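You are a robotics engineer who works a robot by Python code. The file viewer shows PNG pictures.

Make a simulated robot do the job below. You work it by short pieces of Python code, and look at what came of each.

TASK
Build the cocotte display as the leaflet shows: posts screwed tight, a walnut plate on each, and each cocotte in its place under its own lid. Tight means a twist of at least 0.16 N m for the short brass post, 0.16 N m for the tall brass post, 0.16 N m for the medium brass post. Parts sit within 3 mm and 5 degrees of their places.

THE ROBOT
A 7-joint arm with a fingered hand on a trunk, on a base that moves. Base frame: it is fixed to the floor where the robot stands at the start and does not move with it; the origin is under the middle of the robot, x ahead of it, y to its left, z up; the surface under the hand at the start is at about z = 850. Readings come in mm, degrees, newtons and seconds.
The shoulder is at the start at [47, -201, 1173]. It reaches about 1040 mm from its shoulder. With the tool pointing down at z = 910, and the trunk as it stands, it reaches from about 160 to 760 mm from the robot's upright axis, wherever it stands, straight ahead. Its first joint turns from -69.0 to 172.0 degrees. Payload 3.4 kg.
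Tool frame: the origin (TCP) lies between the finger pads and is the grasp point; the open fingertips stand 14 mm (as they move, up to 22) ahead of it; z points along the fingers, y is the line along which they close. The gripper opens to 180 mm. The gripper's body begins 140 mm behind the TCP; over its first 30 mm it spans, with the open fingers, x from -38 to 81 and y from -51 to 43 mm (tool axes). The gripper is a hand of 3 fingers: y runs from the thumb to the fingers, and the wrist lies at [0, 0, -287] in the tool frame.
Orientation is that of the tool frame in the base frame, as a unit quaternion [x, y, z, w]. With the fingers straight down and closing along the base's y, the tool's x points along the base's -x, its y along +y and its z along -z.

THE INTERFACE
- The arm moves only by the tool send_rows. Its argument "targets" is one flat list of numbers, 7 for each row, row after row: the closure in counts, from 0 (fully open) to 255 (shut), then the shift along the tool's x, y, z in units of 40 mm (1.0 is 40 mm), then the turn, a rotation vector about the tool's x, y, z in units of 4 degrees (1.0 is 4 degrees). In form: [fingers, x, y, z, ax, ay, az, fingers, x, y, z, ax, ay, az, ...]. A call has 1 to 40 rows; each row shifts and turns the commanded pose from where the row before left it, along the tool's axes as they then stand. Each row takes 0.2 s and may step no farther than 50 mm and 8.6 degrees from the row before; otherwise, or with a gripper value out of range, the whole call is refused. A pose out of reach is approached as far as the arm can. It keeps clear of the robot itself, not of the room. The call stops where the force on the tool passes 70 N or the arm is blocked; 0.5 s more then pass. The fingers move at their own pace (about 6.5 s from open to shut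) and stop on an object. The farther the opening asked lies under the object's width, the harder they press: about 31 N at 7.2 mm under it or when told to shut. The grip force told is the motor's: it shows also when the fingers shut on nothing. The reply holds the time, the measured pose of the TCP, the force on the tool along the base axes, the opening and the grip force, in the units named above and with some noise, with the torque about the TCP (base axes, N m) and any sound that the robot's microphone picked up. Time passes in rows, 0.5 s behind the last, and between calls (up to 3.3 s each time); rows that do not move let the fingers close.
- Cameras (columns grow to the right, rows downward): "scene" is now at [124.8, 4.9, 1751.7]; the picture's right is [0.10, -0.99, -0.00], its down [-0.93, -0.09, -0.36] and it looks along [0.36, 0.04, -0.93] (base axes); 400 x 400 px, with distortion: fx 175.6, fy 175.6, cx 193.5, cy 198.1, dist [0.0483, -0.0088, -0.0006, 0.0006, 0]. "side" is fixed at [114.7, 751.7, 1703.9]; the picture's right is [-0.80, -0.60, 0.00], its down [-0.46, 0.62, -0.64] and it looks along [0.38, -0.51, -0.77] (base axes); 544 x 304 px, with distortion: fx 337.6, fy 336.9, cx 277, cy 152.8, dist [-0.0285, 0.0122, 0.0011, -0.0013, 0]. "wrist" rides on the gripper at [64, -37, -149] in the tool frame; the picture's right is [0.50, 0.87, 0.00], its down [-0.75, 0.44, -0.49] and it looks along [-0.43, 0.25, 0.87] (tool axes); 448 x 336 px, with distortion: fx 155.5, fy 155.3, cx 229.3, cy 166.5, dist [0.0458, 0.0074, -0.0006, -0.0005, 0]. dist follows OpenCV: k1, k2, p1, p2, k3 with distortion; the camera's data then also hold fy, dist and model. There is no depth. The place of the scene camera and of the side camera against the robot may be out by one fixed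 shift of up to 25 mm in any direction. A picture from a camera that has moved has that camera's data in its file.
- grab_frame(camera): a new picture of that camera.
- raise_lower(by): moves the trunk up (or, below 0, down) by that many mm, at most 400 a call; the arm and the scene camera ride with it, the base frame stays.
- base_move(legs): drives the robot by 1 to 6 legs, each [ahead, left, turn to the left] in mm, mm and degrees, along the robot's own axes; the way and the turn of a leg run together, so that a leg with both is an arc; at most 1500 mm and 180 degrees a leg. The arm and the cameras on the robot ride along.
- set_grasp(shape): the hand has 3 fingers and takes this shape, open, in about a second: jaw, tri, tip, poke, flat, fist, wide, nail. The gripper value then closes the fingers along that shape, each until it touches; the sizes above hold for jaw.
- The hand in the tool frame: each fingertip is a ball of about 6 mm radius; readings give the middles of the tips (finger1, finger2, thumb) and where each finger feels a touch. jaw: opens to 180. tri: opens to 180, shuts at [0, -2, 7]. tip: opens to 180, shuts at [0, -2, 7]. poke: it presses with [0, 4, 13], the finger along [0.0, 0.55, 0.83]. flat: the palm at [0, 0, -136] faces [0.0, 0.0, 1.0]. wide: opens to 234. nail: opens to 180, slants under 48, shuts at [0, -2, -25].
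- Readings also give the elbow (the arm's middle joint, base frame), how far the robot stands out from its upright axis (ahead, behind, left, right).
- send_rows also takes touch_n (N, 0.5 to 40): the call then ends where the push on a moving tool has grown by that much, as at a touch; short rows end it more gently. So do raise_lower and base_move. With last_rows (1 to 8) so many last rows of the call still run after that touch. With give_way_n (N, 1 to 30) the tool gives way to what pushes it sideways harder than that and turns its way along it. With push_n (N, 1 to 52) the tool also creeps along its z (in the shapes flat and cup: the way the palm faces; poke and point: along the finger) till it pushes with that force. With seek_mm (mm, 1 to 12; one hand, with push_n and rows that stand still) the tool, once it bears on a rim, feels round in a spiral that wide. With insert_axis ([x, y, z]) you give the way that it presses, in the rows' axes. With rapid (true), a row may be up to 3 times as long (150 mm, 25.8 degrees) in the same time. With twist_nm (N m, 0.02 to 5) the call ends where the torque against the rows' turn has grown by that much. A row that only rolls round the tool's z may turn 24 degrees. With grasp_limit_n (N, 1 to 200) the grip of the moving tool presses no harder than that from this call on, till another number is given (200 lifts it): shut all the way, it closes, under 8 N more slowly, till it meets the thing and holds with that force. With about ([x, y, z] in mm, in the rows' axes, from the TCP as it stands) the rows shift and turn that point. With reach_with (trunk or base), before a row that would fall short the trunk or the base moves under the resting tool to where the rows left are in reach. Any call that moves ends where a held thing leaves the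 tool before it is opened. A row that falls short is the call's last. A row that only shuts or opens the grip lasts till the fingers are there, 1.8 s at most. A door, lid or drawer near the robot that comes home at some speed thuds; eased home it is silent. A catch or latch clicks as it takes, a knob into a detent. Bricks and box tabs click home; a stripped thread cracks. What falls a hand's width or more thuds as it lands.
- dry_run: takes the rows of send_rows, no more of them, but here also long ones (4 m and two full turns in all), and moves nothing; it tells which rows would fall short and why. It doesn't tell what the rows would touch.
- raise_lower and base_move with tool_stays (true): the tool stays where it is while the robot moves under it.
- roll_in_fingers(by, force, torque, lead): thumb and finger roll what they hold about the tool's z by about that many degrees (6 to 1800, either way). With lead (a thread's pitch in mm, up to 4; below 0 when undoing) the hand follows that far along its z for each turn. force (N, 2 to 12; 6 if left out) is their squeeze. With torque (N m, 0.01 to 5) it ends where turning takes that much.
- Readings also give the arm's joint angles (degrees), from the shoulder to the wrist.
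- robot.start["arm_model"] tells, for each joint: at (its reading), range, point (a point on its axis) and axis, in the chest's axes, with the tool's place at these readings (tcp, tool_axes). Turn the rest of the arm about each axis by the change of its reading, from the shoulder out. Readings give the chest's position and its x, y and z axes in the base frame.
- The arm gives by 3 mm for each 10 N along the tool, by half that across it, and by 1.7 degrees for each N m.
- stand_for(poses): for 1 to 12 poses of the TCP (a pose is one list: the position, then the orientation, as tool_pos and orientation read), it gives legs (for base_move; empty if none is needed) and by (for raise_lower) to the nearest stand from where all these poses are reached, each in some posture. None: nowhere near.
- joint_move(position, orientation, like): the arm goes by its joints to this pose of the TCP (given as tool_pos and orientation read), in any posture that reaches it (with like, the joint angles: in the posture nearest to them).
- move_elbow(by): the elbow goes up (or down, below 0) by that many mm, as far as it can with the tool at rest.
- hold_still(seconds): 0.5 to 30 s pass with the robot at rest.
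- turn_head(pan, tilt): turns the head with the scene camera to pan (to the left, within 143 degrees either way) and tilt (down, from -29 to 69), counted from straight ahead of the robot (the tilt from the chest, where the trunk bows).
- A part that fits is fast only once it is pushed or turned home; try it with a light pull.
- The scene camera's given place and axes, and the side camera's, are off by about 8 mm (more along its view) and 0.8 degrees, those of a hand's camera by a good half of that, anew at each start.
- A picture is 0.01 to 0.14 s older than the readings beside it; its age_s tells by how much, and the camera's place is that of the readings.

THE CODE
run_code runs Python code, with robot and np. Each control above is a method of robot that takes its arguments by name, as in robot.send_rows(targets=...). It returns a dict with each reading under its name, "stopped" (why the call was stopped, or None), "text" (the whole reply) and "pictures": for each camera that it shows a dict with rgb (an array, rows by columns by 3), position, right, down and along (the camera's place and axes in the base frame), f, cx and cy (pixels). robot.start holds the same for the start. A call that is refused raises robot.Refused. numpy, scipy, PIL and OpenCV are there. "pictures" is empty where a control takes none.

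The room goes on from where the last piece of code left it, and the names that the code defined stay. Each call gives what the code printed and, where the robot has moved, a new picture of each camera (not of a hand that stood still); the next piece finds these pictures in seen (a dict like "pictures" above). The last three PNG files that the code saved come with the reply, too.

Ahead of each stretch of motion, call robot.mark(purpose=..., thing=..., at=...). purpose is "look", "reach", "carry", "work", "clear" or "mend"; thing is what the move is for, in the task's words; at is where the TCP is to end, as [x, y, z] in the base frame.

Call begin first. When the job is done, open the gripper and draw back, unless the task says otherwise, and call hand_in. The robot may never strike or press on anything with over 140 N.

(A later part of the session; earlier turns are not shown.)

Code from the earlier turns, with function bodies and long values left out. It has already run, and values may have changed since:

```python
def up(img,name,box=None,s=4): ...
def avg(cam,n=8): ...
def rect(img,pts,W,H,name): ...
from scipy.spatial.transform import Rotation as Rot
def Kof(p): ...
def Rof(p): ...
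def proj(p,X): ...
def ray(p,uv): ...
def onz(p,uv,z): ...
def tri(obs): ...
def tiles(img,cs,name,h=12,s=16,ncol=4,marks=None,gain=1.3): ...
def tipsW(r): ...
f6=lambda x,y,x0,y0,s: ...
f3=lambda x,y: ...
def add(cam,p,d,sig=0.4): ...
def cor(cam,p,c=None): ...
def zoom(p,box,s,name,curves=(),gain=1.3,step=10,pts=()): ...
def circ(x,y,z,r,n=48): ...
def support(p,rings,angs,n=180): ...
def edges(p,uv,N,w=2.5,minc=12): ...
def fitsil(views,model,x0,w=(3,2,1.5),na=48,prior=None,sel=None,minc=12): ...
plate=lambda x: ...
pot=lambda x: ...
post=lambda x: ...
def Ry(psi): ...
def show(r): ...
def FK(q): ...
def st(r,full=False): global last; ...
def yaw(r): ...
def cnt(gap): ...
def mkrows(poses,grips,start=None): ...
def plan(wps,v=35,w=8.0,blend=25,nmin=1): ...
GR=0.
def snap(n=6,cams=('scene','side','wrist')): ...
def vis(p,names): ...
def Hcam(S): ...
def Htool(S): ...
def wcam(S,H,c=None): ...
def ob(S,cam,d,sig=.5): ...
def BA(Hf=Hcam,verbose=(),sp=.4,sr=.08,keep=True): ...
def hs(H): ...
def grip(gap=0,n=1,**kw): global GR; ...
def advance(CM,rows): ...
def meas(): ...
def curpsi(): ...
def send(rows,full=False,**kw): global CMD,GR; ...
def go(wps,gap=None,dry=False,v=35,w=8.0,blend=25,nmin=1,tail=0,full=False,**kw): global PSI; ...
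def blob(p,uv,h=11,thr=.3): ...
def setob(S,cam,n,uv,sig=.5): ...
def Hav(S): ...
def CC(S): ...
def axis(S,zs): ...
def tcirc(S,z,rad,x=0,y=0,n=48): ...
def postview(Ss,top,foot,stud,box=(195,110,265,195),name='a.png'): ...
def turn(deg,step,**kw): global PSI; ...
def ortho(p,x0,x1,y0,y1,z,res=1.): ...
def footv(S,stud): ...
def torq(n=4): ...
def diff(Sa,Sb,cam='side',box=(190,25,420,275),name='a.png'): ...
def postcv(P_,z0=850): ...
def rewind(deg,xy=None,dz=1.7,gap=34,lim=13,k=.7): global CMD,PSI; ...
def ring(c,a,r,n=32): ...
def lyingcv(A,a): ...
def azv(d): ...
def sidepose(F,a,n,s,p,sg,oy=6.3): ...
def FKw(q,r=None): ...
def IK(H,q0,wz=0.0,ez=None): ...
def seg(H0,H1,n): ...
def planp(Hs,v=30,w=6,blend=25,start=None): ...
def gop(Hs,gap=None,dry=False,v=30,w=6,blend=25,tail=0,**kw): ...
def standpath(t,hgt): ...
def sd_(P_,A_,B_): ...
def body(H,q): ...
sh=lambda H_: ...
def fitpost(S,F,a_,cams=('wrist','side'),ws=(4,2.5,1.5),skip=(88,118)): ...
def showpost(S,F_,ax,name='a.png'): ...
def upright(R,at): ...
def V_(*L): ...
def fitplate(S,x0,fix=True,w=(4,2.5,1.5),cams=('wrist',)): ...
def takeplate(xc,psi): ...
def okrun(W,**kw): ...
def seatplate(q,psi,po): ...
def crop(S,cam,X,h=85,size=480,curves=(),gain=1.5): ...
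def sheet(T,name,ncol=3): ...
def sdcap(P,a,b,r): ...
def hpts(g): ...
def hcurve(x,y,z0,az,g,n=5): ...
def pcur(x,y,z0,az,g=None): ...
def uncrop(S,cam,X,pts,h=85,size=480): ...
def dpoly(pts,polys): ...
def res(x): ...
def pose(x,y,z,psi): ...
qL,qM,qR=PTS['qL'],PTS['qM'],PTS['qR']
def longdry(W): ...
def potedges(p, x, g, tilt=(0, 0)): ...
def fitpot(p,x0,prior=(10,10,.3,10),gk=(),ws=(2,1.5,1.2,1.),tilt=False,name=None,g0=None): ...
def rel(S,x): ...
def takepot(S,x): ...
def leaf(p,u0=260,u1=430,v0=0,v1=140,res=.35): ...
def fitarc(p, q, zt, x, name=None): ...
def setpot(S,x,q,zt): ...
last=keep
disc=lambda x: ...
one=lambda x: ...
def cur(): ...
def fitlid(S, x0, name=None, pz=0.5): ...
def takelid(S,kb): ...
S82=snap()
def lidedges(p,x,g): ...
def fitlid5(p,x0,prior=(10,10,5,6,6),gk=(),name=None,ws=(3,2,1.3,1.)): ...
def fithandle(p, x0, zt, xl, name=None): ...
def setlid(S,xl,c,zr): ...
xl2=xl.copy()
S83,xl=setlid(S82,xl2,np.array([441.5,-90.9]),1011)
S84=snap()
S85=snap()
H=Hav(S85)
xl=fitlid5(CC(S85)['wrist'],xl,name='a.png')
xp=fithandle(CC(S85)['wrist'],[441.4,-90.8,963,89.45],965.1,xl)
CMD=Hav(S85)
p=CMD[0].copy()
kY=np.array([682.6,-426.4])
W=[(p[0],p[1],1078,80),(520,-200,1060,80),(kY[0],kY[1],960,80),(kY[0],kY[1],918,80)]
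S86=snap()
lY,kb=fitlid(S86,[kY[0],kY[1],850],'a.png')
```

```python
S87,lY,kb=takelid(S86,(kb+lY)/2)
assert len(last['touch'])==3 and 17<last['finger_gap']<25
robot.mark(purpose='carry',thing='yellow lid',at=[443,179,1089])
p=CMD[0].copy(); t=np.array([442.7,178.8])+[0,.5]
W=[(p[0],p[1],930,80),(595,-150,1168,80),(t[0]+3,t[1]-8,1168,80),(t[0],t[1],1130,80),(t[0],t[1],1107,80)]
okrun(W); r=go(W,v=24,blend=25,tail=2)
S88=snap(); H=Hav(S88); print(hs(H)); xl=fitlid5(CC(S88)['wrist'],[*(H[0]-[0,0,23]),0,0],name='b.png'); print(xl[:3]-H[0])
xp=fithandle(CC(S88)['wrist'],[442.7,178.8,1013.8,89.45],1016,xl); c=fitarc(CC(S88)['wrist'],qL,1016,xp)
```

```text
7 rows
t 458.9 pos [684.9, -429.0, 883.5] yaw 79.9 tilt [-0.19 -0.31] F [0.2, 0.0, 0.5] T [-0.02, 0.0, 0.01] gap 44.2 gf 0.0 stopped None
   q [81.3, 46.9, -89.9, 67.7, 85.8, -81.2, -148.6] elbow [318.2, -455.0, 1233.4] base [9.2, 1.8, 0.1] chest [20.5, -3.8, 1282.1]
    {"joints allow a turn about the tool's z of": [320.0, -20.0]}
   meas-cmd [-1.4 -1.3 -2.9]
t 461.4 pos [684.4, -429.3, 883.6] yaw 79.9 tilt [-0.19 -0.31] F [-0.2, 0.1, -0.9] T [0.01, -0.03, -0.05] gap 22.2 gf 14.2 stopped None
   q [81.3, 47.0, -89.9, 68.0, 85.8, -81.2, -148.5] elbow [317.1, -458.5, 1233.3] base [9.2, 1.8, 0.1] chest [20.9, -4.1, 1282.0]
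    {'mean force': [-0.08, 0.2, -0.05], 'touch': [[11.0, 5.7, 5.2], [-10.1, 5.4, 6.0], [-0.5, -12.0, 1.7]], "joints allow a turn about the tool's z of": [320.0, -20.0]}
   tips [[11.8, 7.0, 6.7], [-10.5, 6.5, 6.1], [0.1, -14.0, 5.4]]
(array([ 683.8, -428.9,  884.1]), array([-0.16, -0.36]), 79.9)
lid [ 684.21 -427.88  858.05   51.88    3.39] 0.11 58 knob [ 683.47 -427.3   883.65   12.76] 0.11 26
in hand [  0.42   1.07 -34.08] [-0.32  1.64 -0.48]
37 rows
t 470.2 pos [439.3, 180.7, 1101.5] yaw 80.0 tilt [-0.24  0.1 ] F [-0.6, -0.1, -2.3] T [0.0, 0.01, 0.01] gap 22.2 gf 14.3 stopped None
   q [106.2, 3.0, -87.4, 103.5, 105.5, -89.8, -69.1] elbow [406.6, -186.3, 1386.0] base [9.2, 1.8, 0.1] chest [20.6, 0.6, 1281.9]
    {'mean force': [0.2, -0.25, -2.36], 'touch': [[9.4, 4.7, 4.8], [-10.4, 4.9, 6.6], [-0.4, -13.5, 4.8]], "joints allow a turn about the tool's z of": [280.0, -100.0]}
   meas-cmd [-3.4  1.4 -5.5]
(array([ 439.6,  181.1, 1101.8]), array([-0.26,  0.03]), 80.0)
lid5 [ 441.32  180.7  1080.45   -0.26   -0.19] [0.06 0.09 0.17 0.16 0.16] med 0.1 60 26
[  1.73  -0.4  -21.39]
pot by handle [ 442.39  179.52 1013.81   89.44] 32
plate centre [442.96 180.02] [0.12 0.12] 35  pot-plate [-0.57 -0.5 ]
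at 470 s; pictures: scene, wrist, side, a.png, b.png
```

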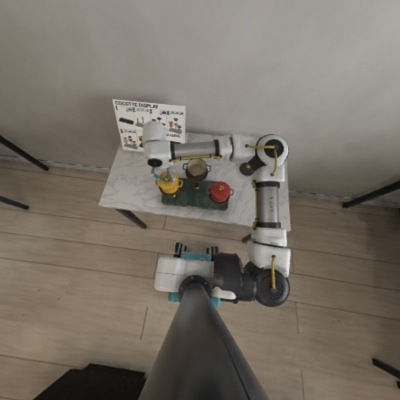

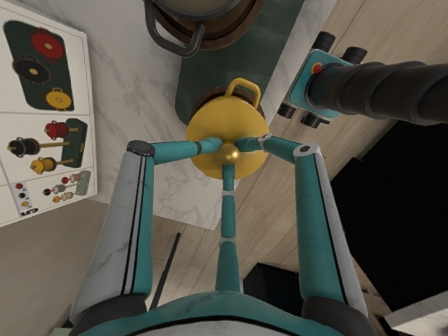

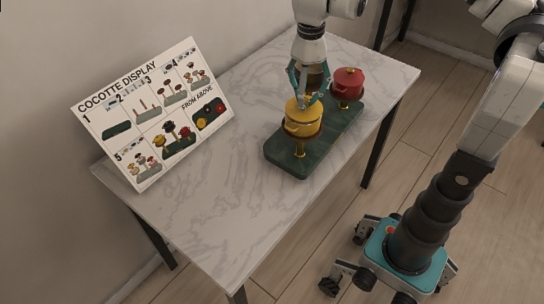

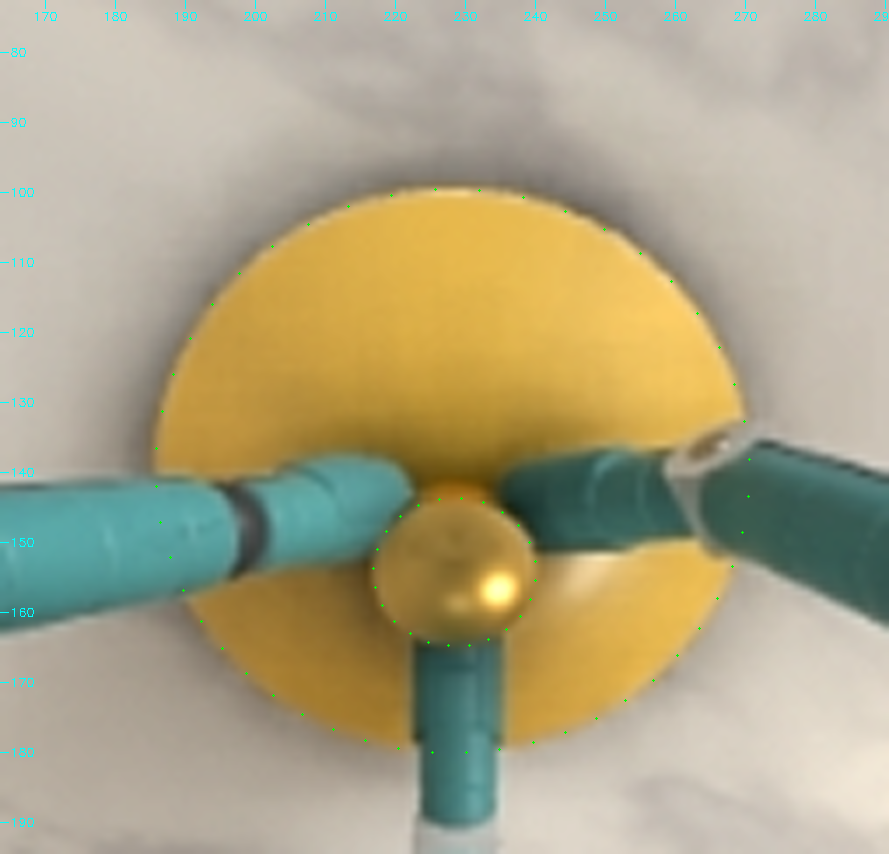

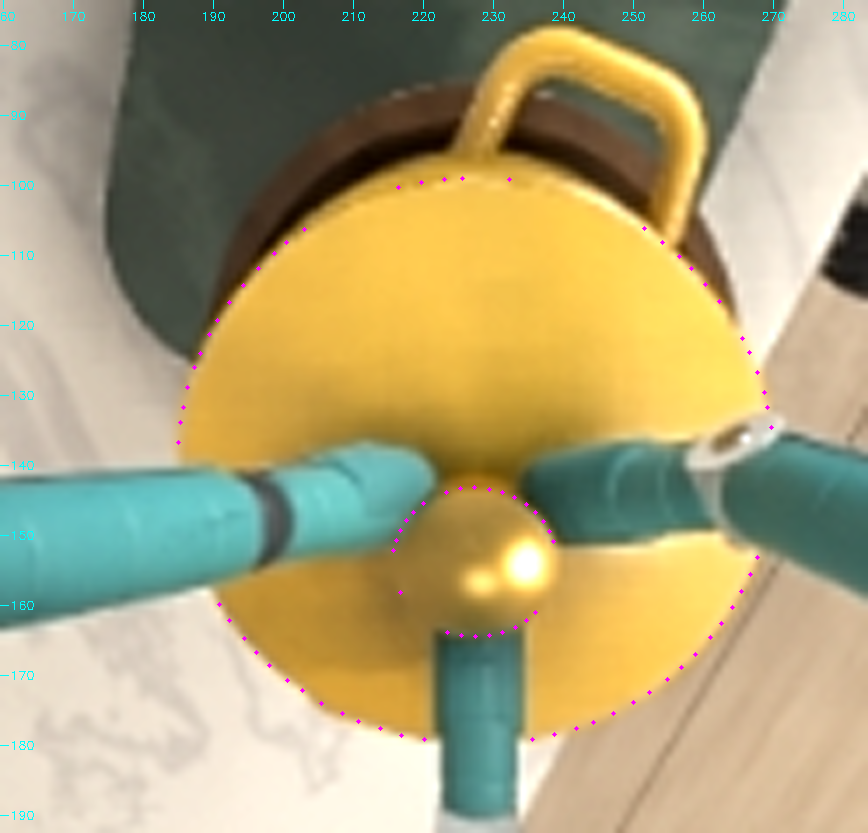

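```python
CMD=Hav(S88); xl2=xl.copy(); xl2[:3]+=[-.15,.4,-1]
S89,xl=setlid(S88,xl2,np.array([442.45,179.65]),1061.8)
xp=fithandle(CC(S89)['wrist'],[442.7,178.8,1013.8,89.45],1016,xl); c=fitarc(CC(S89)['wrist'],qL,1016,xp)
```

```text
shift [ 1.22 -1.39  0.  ] gap 9.7
t 473.1 pos [441.6, 178.7, 1088.0] yaw 80.0 tilt [-0.24  0.1 ] F [-0.1, -0.4, -0.3] T [0.03, 0.08, 0.0] gap 22.1 gf 14.0 stopped stopped in row 11: the force on the tool changed by as much as was asked; the commanded pose now lies on the row's line, as far along as the tool got
   q [105.4, 3.3, -89.0, 104.0, 104.5, -88.2, -69.2] elbow [409.5, -188.7, 1378.4] base [9.1, 1.8, 0.1] chest [20.2, 0.4, 1281.8]
    {'touch': [[11.0, 4.8, 5.5], [-9.4, 4.7, 7.6], [0.1, -13.5, 3.7]], "joints allow a turn about the tool's z of": [280.0, -100.0], 'stopped in row 11': "the force on the tool changed by as much as was asked; the commanded pose now lies on the row's line, as far along as the tool got"}
(array([ 441.9,  178.7, 1087.4]), array([-0.29,  0.1 ]), 80.0)
lid5 [ 443.8   178.13 1065.96   -0.19    0.21] [0.05 0.07 0.16 0.16 0.17] med 0.1 68 24
edge top over the rim 4.2 in hand [  1.9  -0.6 -21.5]
pot by handle [ 443.02  179.27 1013.84   89.45] 52
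plate centre [443.4  179.36] [0.11 0.11] 32  pot-plate [-0.38 -0.09]
at 473 s; pictures: scene, wrist, side, a.png, b.png
```

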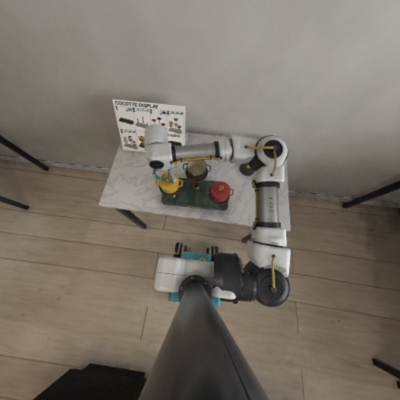

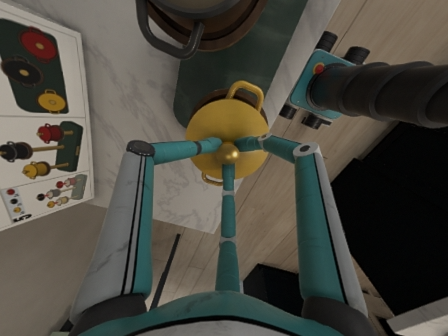

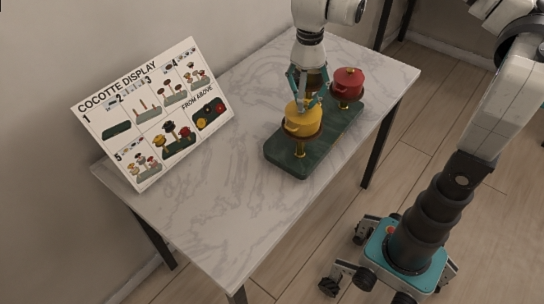

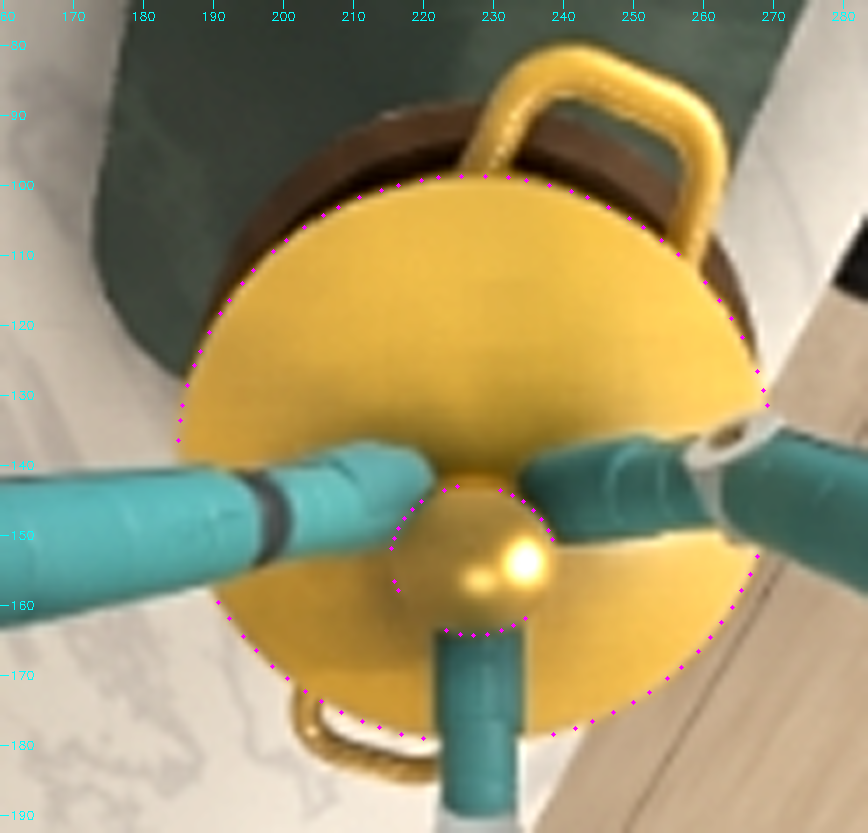

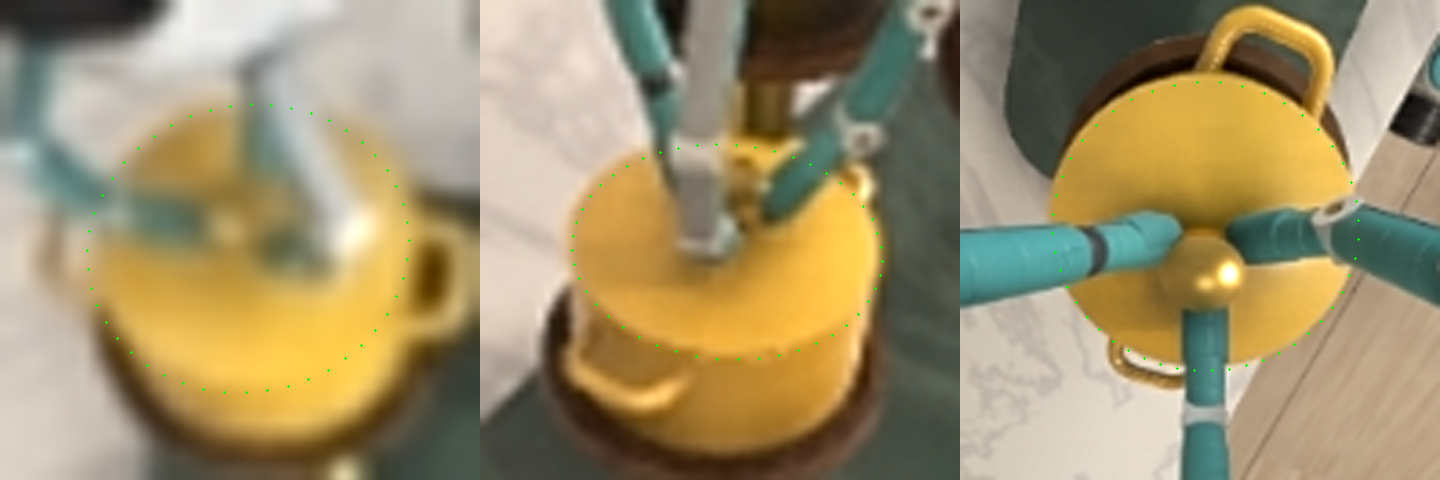

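```python
robot.mark(purpose='work',thing='yellow lid',at=[442,179,1087])
send([GR,0,0,0,0,0,0]*4,push_n=5)
robot.mark(purpose='clear',thing='yellow lid',at=[442,179,1152])
grip(50)
S90=snap(); H=Hav(S90); print(hs(H)); xl=fitlid5(CC(S90)['wrist'],xl,name='b.png'); xp=fithandle(CC(S90)['wrist'],[442.7,178.8,1013.8,89.45],1016,xl); c=fitarc(CC(S90)['wrist'],qL,1016,xp)
assert np.hypot(*xl[3:])<1.3 and np.hypot(*(xl[:2]-xp[:2]))<2.2
CMD=H; p=H[0].copy(); kK=np.array([681.6,-273.9])
robot.mark(purpose='reach',thing='black lid',at=[682,-274,885])
W=[(p[0],p[1],1156,80),(590,-70,1152,80),(kK[0],kK[1],965,80),(kK[0],kK[1],920,80)]
okrun(W+[(kK[0],kK[1],885,80)]); r=go(W,v=24,blend=18,tail=1,gap=56)
S91=snap(); print(hs(Hav(S91))); lK,kb=fitlid(S91,[kK[0],kK[1],850],'a.png')
```

```text
t 474.2 pos [441.6, 178.9, 1087.9] yaw 80.0 tilt [-0.24  0.1 ] F [-1.1, -0.4, 3.0] T [0.0, 0.05, -0.02] gap 22.1 gf 14.1 stopped None
   q [105.4, 3.2, -89.1, 104.0, 104.4, -88.3, -69.2] elbow [409.5, -188.7, 1378.4] base [9.2, 1.8, 0.1] chest [20.0, 0.9, 1283.1]
    {'mean force': [-0.05, -0.09, 1.44], 'touch': [[10.8, 4.8, 5.5], [-10.0, 5.2, 6.0], [-0.4, -14.9, 3.8]], "joints allow a turn about the tool's z of": [280.0, -100.0]}
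t 476.4 pos [441.7, 178.6, 1088.1] yaw 80.0 tilt [-0.24  0.1 ] F [0.4, -0.4, 0.9] T [0.03, 0.02, 0.02] gap 48.9 gf 0.0 stopped None
   q [105.4, 3.3, -89.0, 104.1, 104.4, -88.3, -69.2] elbow [409.5, -188.7, 1378.4] base [9.2, 1.8, 0.1] chest [20.4, 1.2, 1283.0]
    {'mean force': [-0.1, 0.01, 0.01], "joints allow a turn about the tool's z of": [280.0, -100.0]}
   tips [[27.6, 15.5, 7.9], [-27.2, 15.3, 7.2], [0.2, -31.3, 8.7]]
(array([ 442. ,  178.6, 1087.6]), array([-0.24,  0.07]), 80.0)
lid5 [ 443.87  178.04 1066.17   -0.29    0.1 ] [0.05 0.07 0.16 0.19 0.17] med 0.1 70 27
pot by handle [ 443.16  179.23 1013.87   89.43] 52
plate centre [443.24 179.33] [0.11 0.1 ] 32  pot-plate [-0.08 -0.1 ]
31 rows
t 483.0 pos [681.8, -275.3, 918.1] yaw 80.0 tilt [-0.24  0.1 ] F [-0.3, -0.3, -0.7] T [-0.02, 0.01, 0.0] gap 54.5 gf 0.0 stopped None
   q [87.3, 40.9, -95.0, 81.4, 88.1, -82.4, -129.1] elbow [346.6, -423.6, 1260.8] base [9.2, 1.8, 0.1] chest [21.2, -2.1, 1282.5]
    {"joints allow a turn about the tool's z of": [300.0, -40.0]}
   meas-cmd [ 0.2 -1.4 -1.9]
(array([ 681. , -274.6,  918.1]), array([-0.22,  0.03]), 80.0)
lid [ 681.28 -274.01  858.04   50.57    3.39] 0.1 61 knob [ 681.35 -274.02  883.64   12.5 ] 0.1 33
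at 483 s; pictures: scene, wrist, side, b.png, a.png
```

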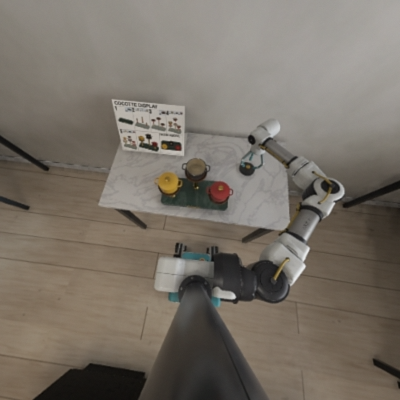

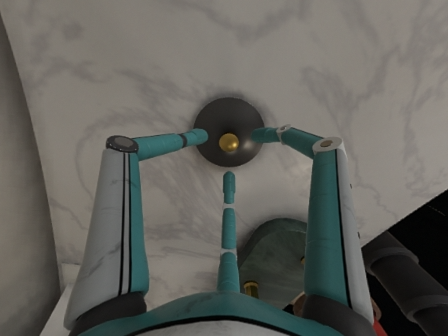

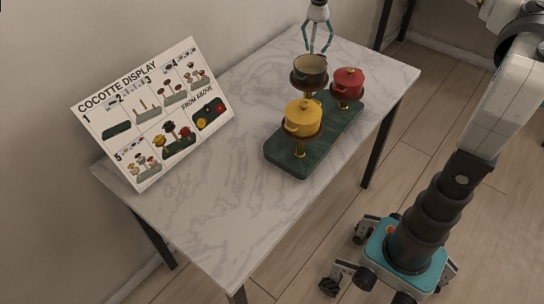

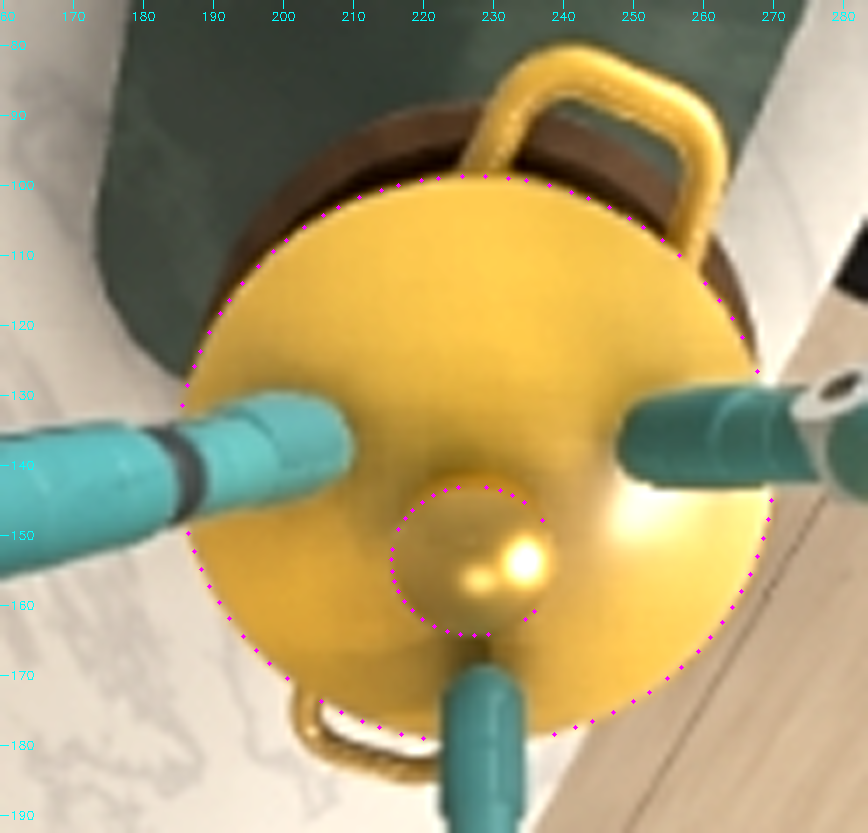

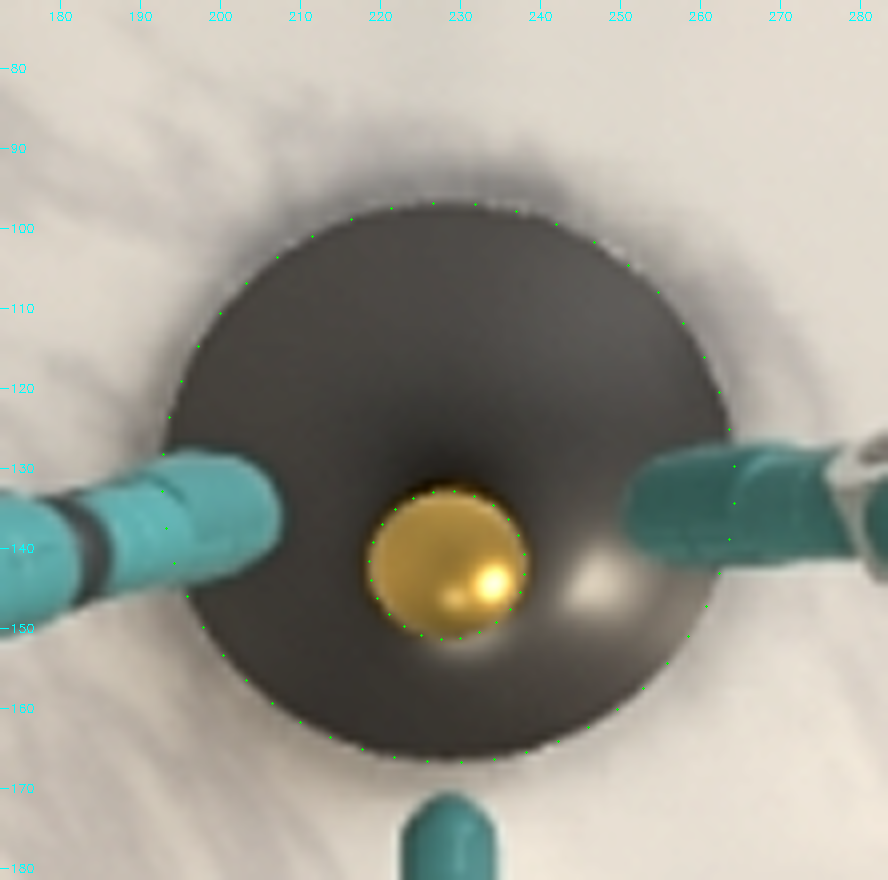

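```python
CMD=Hav(S91)
S92,lK,kb=takelid(S91,kb)
assert len(last['touch'])==3 and 17<last['finger_gap']<25
robot.mark(purpose='carry',thing='black lid',at=[512,44,1137])
CMD=Hav(S92); p=CMD[0].copy(); t=np.array([511.3,44.2])
W=[(p[0],p[1],930,80),(595,-115,1166,80),(t[0],t[1],1166,80),(t[0],t[1],1153,80)]
okrun(W); r=go(W,v=24,blend=25,tail=2)
S93=snap(); H=Hav(S93); print(hs(H)); xl=fitlid5(CC(S93)['wrist'],[*(H[0]-[0,0,23]),0,0],name='b.png'); print(xl[:3]-H[0])
xp=fithandle(CC(S93)['wrist'],[512.1,43.6,1063.3,89.7],1065.7,xl); c=fitarc(CC(S93)['wrist'],qM,1065.7,xp)
```

```text
7 rows
t 484.7 pos [681.7, -274.3, 885.9] yaw 80.0 tilt [-0.24  0.1 ] F [-0.4, 0.7, -0.9] T [-0.01, 0.01, -0.01] gap 45.1 gf 0.1 stopped None
   q [85.1, 40.0, -96.7, 79.8, 87.1, -79.0, -129.5] elbow [347.0, -420.6, 1249.2] base [9.2, 1.8, 0.1] chest [20.8, -3.8, 1283.4]
    {"joints allow a turn about the tool's z of": [300.0, -40.0]}
   meas-cmd [ 0.3 -0.3  0.6]
t 487.3 pos [681.6, -274.5, 886.3] yaw 80.0 tilt [-0.24  0.1 ] F [-0.6, -0.1, -0.3] T [0.0, 0.01, 0.02] gap 23.0 gf 14.4 stopped None
   q [85.1, 40.1, -96.6, 79.9, 87.1, -79.1, -129.5] elbow [352.7, -424.2, 1246.2] base [9.2, 1.8, 0.1] chest [21.2, -4.0, 1283.3]
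    {'mean force': [-0.06, -0.17, 0.11], 'touch': [[9.8, 6.3, 5.8], [-10.1, 6.6, 6.6], [0.7, -11.6, 5.8]], "joints allow a turn about the tool's z of": [300.0, -40.0]}
   tips [[12.9, 7.7, 6.9], [-13.0, 7.5, 7.3], [-0.5, -15.0, 5.7]]
(array([ 681.7, -273.8,  886.1]), array([-0.25,  0.04]), 80.0)
lid [ 681.99 -272.94  858.11   50.86    3.39] 0.19 60 knob [ 681.55 -272.93  883.71   12.52] 0.13 36
in hand [  0.33   0.81 -35.99] [-0.12  0.82 -2.39]
25 rows
t 493.6 pos [509.4, 45.2, 1152.0] yaw 80.0 tilt [0.25 0.06] F [0.4, -0.1, -2.4] T [0.0, 0.0, 0.03] gap 22.2 gf 14.2 stopped None
   q [108.3, 20.2, -85.3, 106.0, 108.1, -95.6, -82.4] elbow [391.6, -299.6, 1394.2] base [9.2, 1.8, 0.1] chest [21.1, 1.0, 1282.4]
    {'mean force': [0.13, 0.04, -2.38], 'touch': [[10.1, 5.8, 5.6], [-10.0, 5.1, 5.4], [0.2, -12.6, 6.4]], "joints allow a turn about the tool's z of": [290.0, -90.0]}
   meas-cmd [-1.9  1.  -1. ]
(array([ 508.7,   45.6, 1151.6]), array([0.3 , 0.04]), 80.0)
lid5 [ 509.65   45.89 1124.74   -0.07   -0.63] [0.06 0.1  0.2  0.19 0.16] med 0.11 50 39
[  0.93   0.28 -26.85]
pot by handle [ 513.     43.74 1063.3    89.71] 26
plate centre [512.24  43.86] [0.11 0.15] 31  pot-plate [ 0.76 -0.11]
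at 494 s; pictures: scene, wrist, side, a.png, b.png
```

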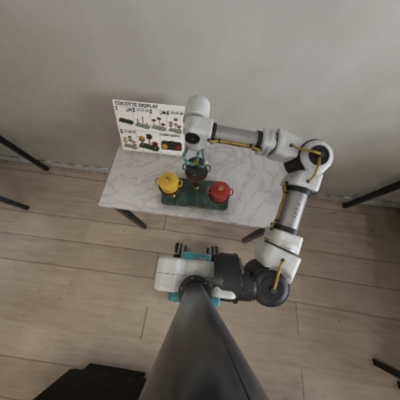

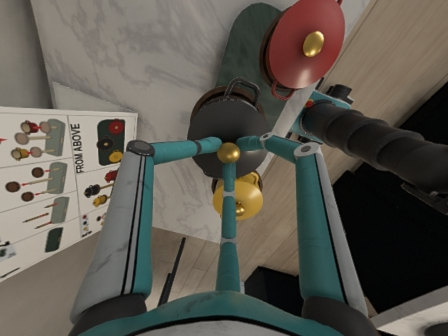

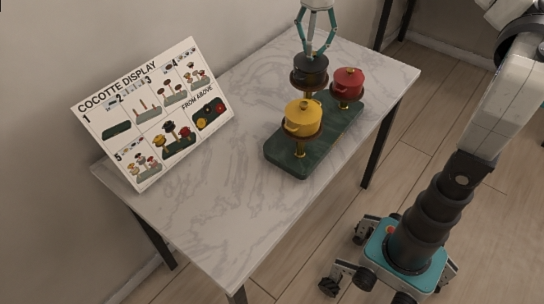

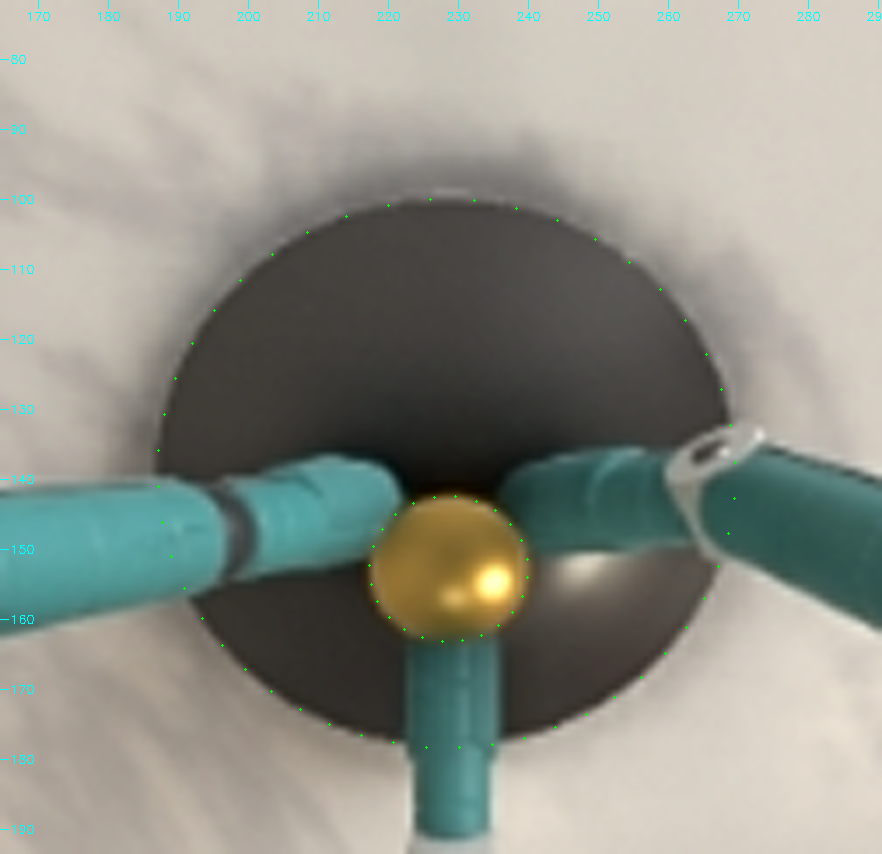

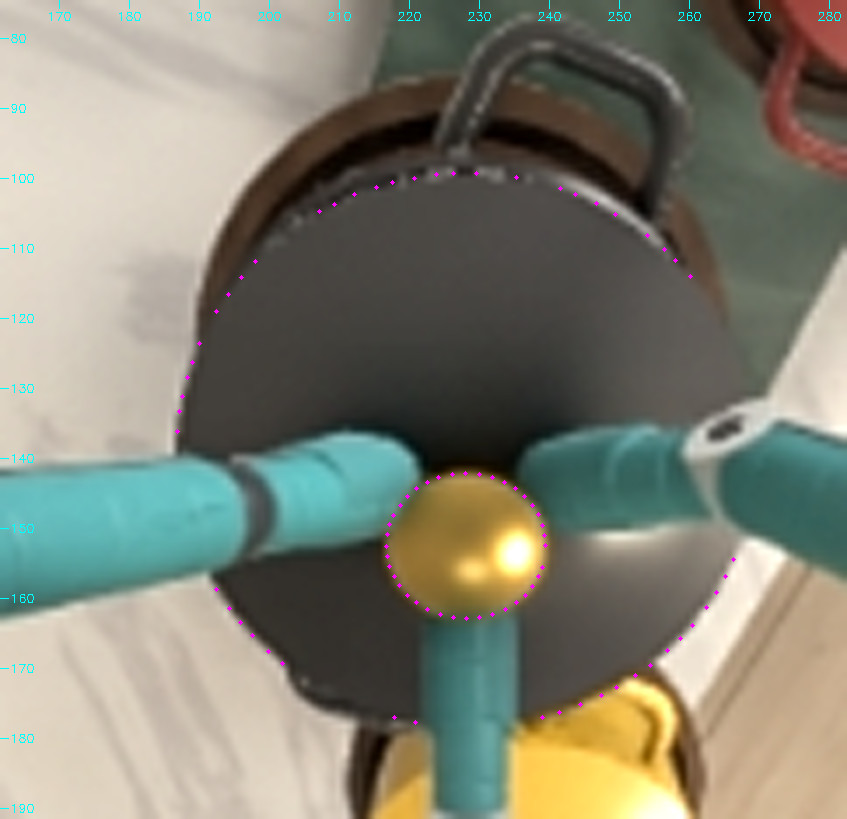

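```python
CMD=Hav(S93)
S94,xl=setlid(S93,xl,np.array([512.25,43.8]),1111.8)
xp=fithandle(CC(S94)['wrist'],[512.1,43.6,1063.3,89.7],1065.7,xl); c=fitarc(CC(S94)['wrist'],qM,1065.7,xp)
```

```text
shift [ 2.59 -1.91  0.01] gap 4.9
t 496.3 pos [511.9, 43.8, 1142.8] yaw 80.0 tilt [-0.25 -0.06] F [-0.1, -0.1, -2.0] T [-0.03, 0.01, -0.03] gap 22.3 gf 14.0 stopped stopped in row 11: the force on the tool changed by as much as was asked; the commanded pose now lies on the row's line, as far along as the tool got
   q [107.2, 20.3, -85.6, 105.7, 107.5, -95.4, -83.0] elbow [390.0, -302.2, 1388.0] base [9.1, 1.8, 0.1] chest [20.9, 1.1, 1282.4]
    {'touch': [[9.8, 4.8, 6.4], [-9.8, 5.6, 5.6], [0.2, -13.4, 6.0]], "joints allow a turn about the tool's z of": [290.0, -90.0], 'stopped in row 11': "the force on the tool changed by as much as was asked; the commanded pose now lies on the row's line, as far along as the tool got"}
(array([ 511.8,   44.2, 1142.1]), array([-0.26,  0.01]), 80.0)
lid5 [ 512.92   44.08 1116.12   -0.43   -0.3 ] [0.06 0.1  0.2  0.18 0.16] med 0.12 54 40
edge top over the rim 4.3 in hand [  1.1  -0.1 -26. ]
pot by handle [ 512.5    44.94 1063.28   90.71] 34
plate centre [512.52  43.88] [0.1  0.13] 34  pot-plate [-0.02  1.06]
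at 496 s; pictures: scene, wrist, side, a.png, b.png
```

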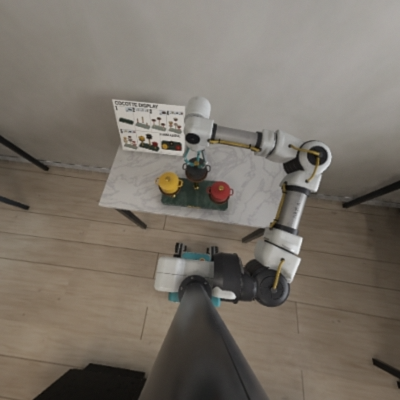

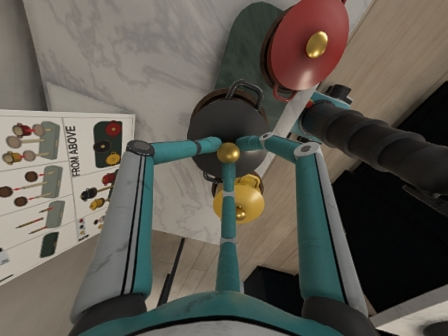

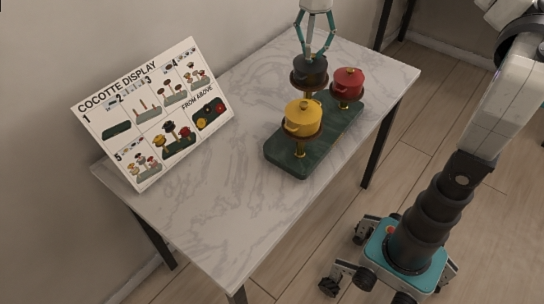

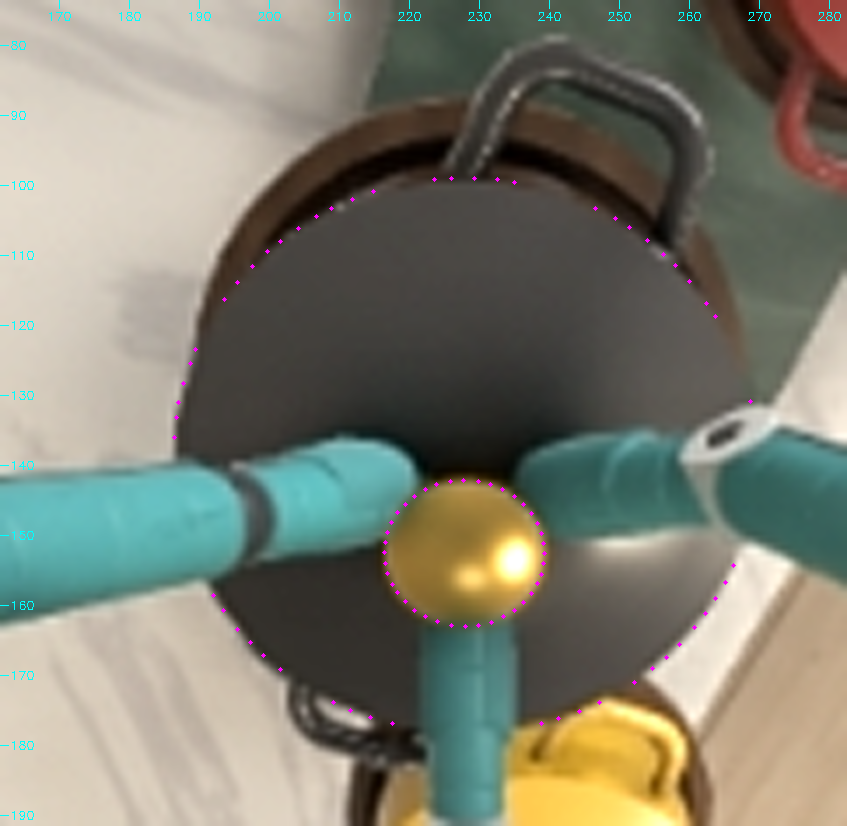

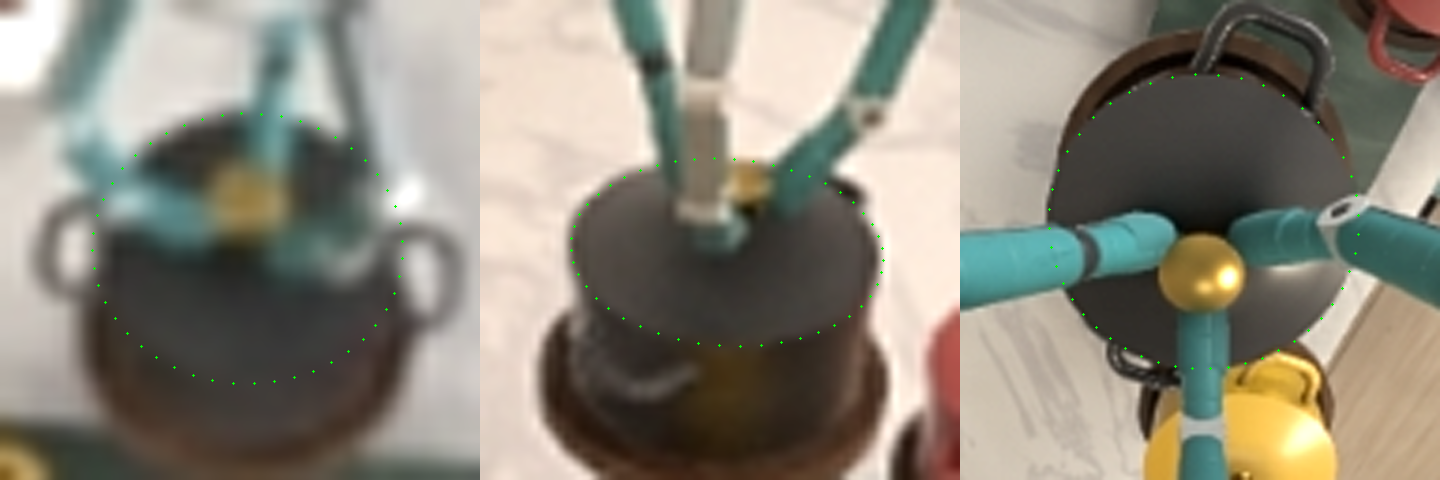

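```python
robot.mark(purpose='work',thing='black lid',at=[512,44,1141])
send([GR,0,0,0,0,0,0]*4,push_n=5)
robot.mark(purpose='clear',thing='black lid',at=[500,-220,1205])
grip(52)
S95=snap(); H=Hav(S95); print(hs(H)); xl=fitlid5(CC(S95)['wrist'],xl,name='b.png'); xp=fithandle(CC(S95)['wrist'],[512.4,44,1063.3,90.2],1065.7,xl); c=fitarc(CC(S95)['wrist'],qM,1065.7,xp)
assert np.hypot(*xl[3:])<1.5 and np.hypot(*(xl[:2]-c))<2.2
CMD=H; p=H[0].copy()
W=[(p[0],p[1],1200,80),(500,-220,1205,80)]
okrun(W); r=go(W,v=24,blend=22,tail=1,gap=130)
S96=snap(); C=CC(S96)
zoom(C['wrist'],(120,100,360,310),5,'a.png',step=20,gain=1.6); zoom(C['side'],(250,35,380,190),7,'c.png',step=20)
```

```text
t 497.5 pos [511.9, 43.6, 1142.3] yaw 80.0 tilt [-0.16  0.01] F [-0.3, 0.3, 2.9] T [-0.02, -0.01, -0.01] gap 22.3 gf 13.7 stopped None
   q [107.1, 20.3, -85.6, 105.7, 107.3, -95.4, -83.0] elbow [393.8, -301.5, 1387.1] base [9.2, 1.8, 0.1] chest [19.1, -0.1, 1283.7]
    {'mean force': [0.01, 0.24, 1.4], 'touch': [[9.2, 4.1, 6.3], [-9.9, 4.5, 5.6], [0.6, -13.4, 6.0]], "joints allow a turn about the tool's z of": [290.0, -90.0]}
t 499.8 pos [512.2, 44.2, 1142.9] yaw 80.0 tilt [-0.25 -0.06] F [-0.1, 0.3, 0.4] T [-0.03, 0.01, -0.02] gap 53.5 gf 0.0 stopped None
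   q [107.1, 20.2, -85.5, 105.6, 107.4, -95.5, -83.0] elbow [392.9, -299.1, 1387.8] base [9.2, 1.8, 0.1] chest [19.6, -0.2, 1283.6]
    {'mean force': [0.24, -0.09, -0.31], "joints allow a turn about the tool's z of": [290.0, -90.0]}
   tips [[28.7, 15.7, 7.0], [-28.7, 15.8, 7.3], [0.3, -31.1, 7.6]]
(array([ 512.2,   44.6, 1142.2]), array([-0.26,  0.01]), 80.0)
lid5 [ 513.32   43.66 1116.28   -0.56   -0.21] [0.07 0.09 0.2  0.15 0.14] med 0.1 61 40
pot by handle [ 512.76   43.68 1063.36   90.21] 37
plate centre [512.64  44.14] [0.1  0.11] 34  pot-plate [ 0.12 -0.45]
16 rows
t 503.4 pos [498.4, -221.2, 1202.8] yaw 79.9 tilt [0.25 0.06] F [-0.1, 0.0, 0.4] T [0.01, 0.01, 0.02] gap 128.3 gf 0.1 stopped None
   q [114.4, 53.3, -84.6, 115.7, 113.2, -105.2, -103.7] elbow [271.8, -488.1, 1388.0] base [9.2, 1.8, 0.1] chest [19.3, -3.3, 1283.0]
    {"joints allow a turn about the tool's z of": [300.0, -70.0]}
   meas-cmd [-1.6 -1.2 -2.2]
at 503 s; pictures: scene, wrist, side, b.png, a.png, c.png
```

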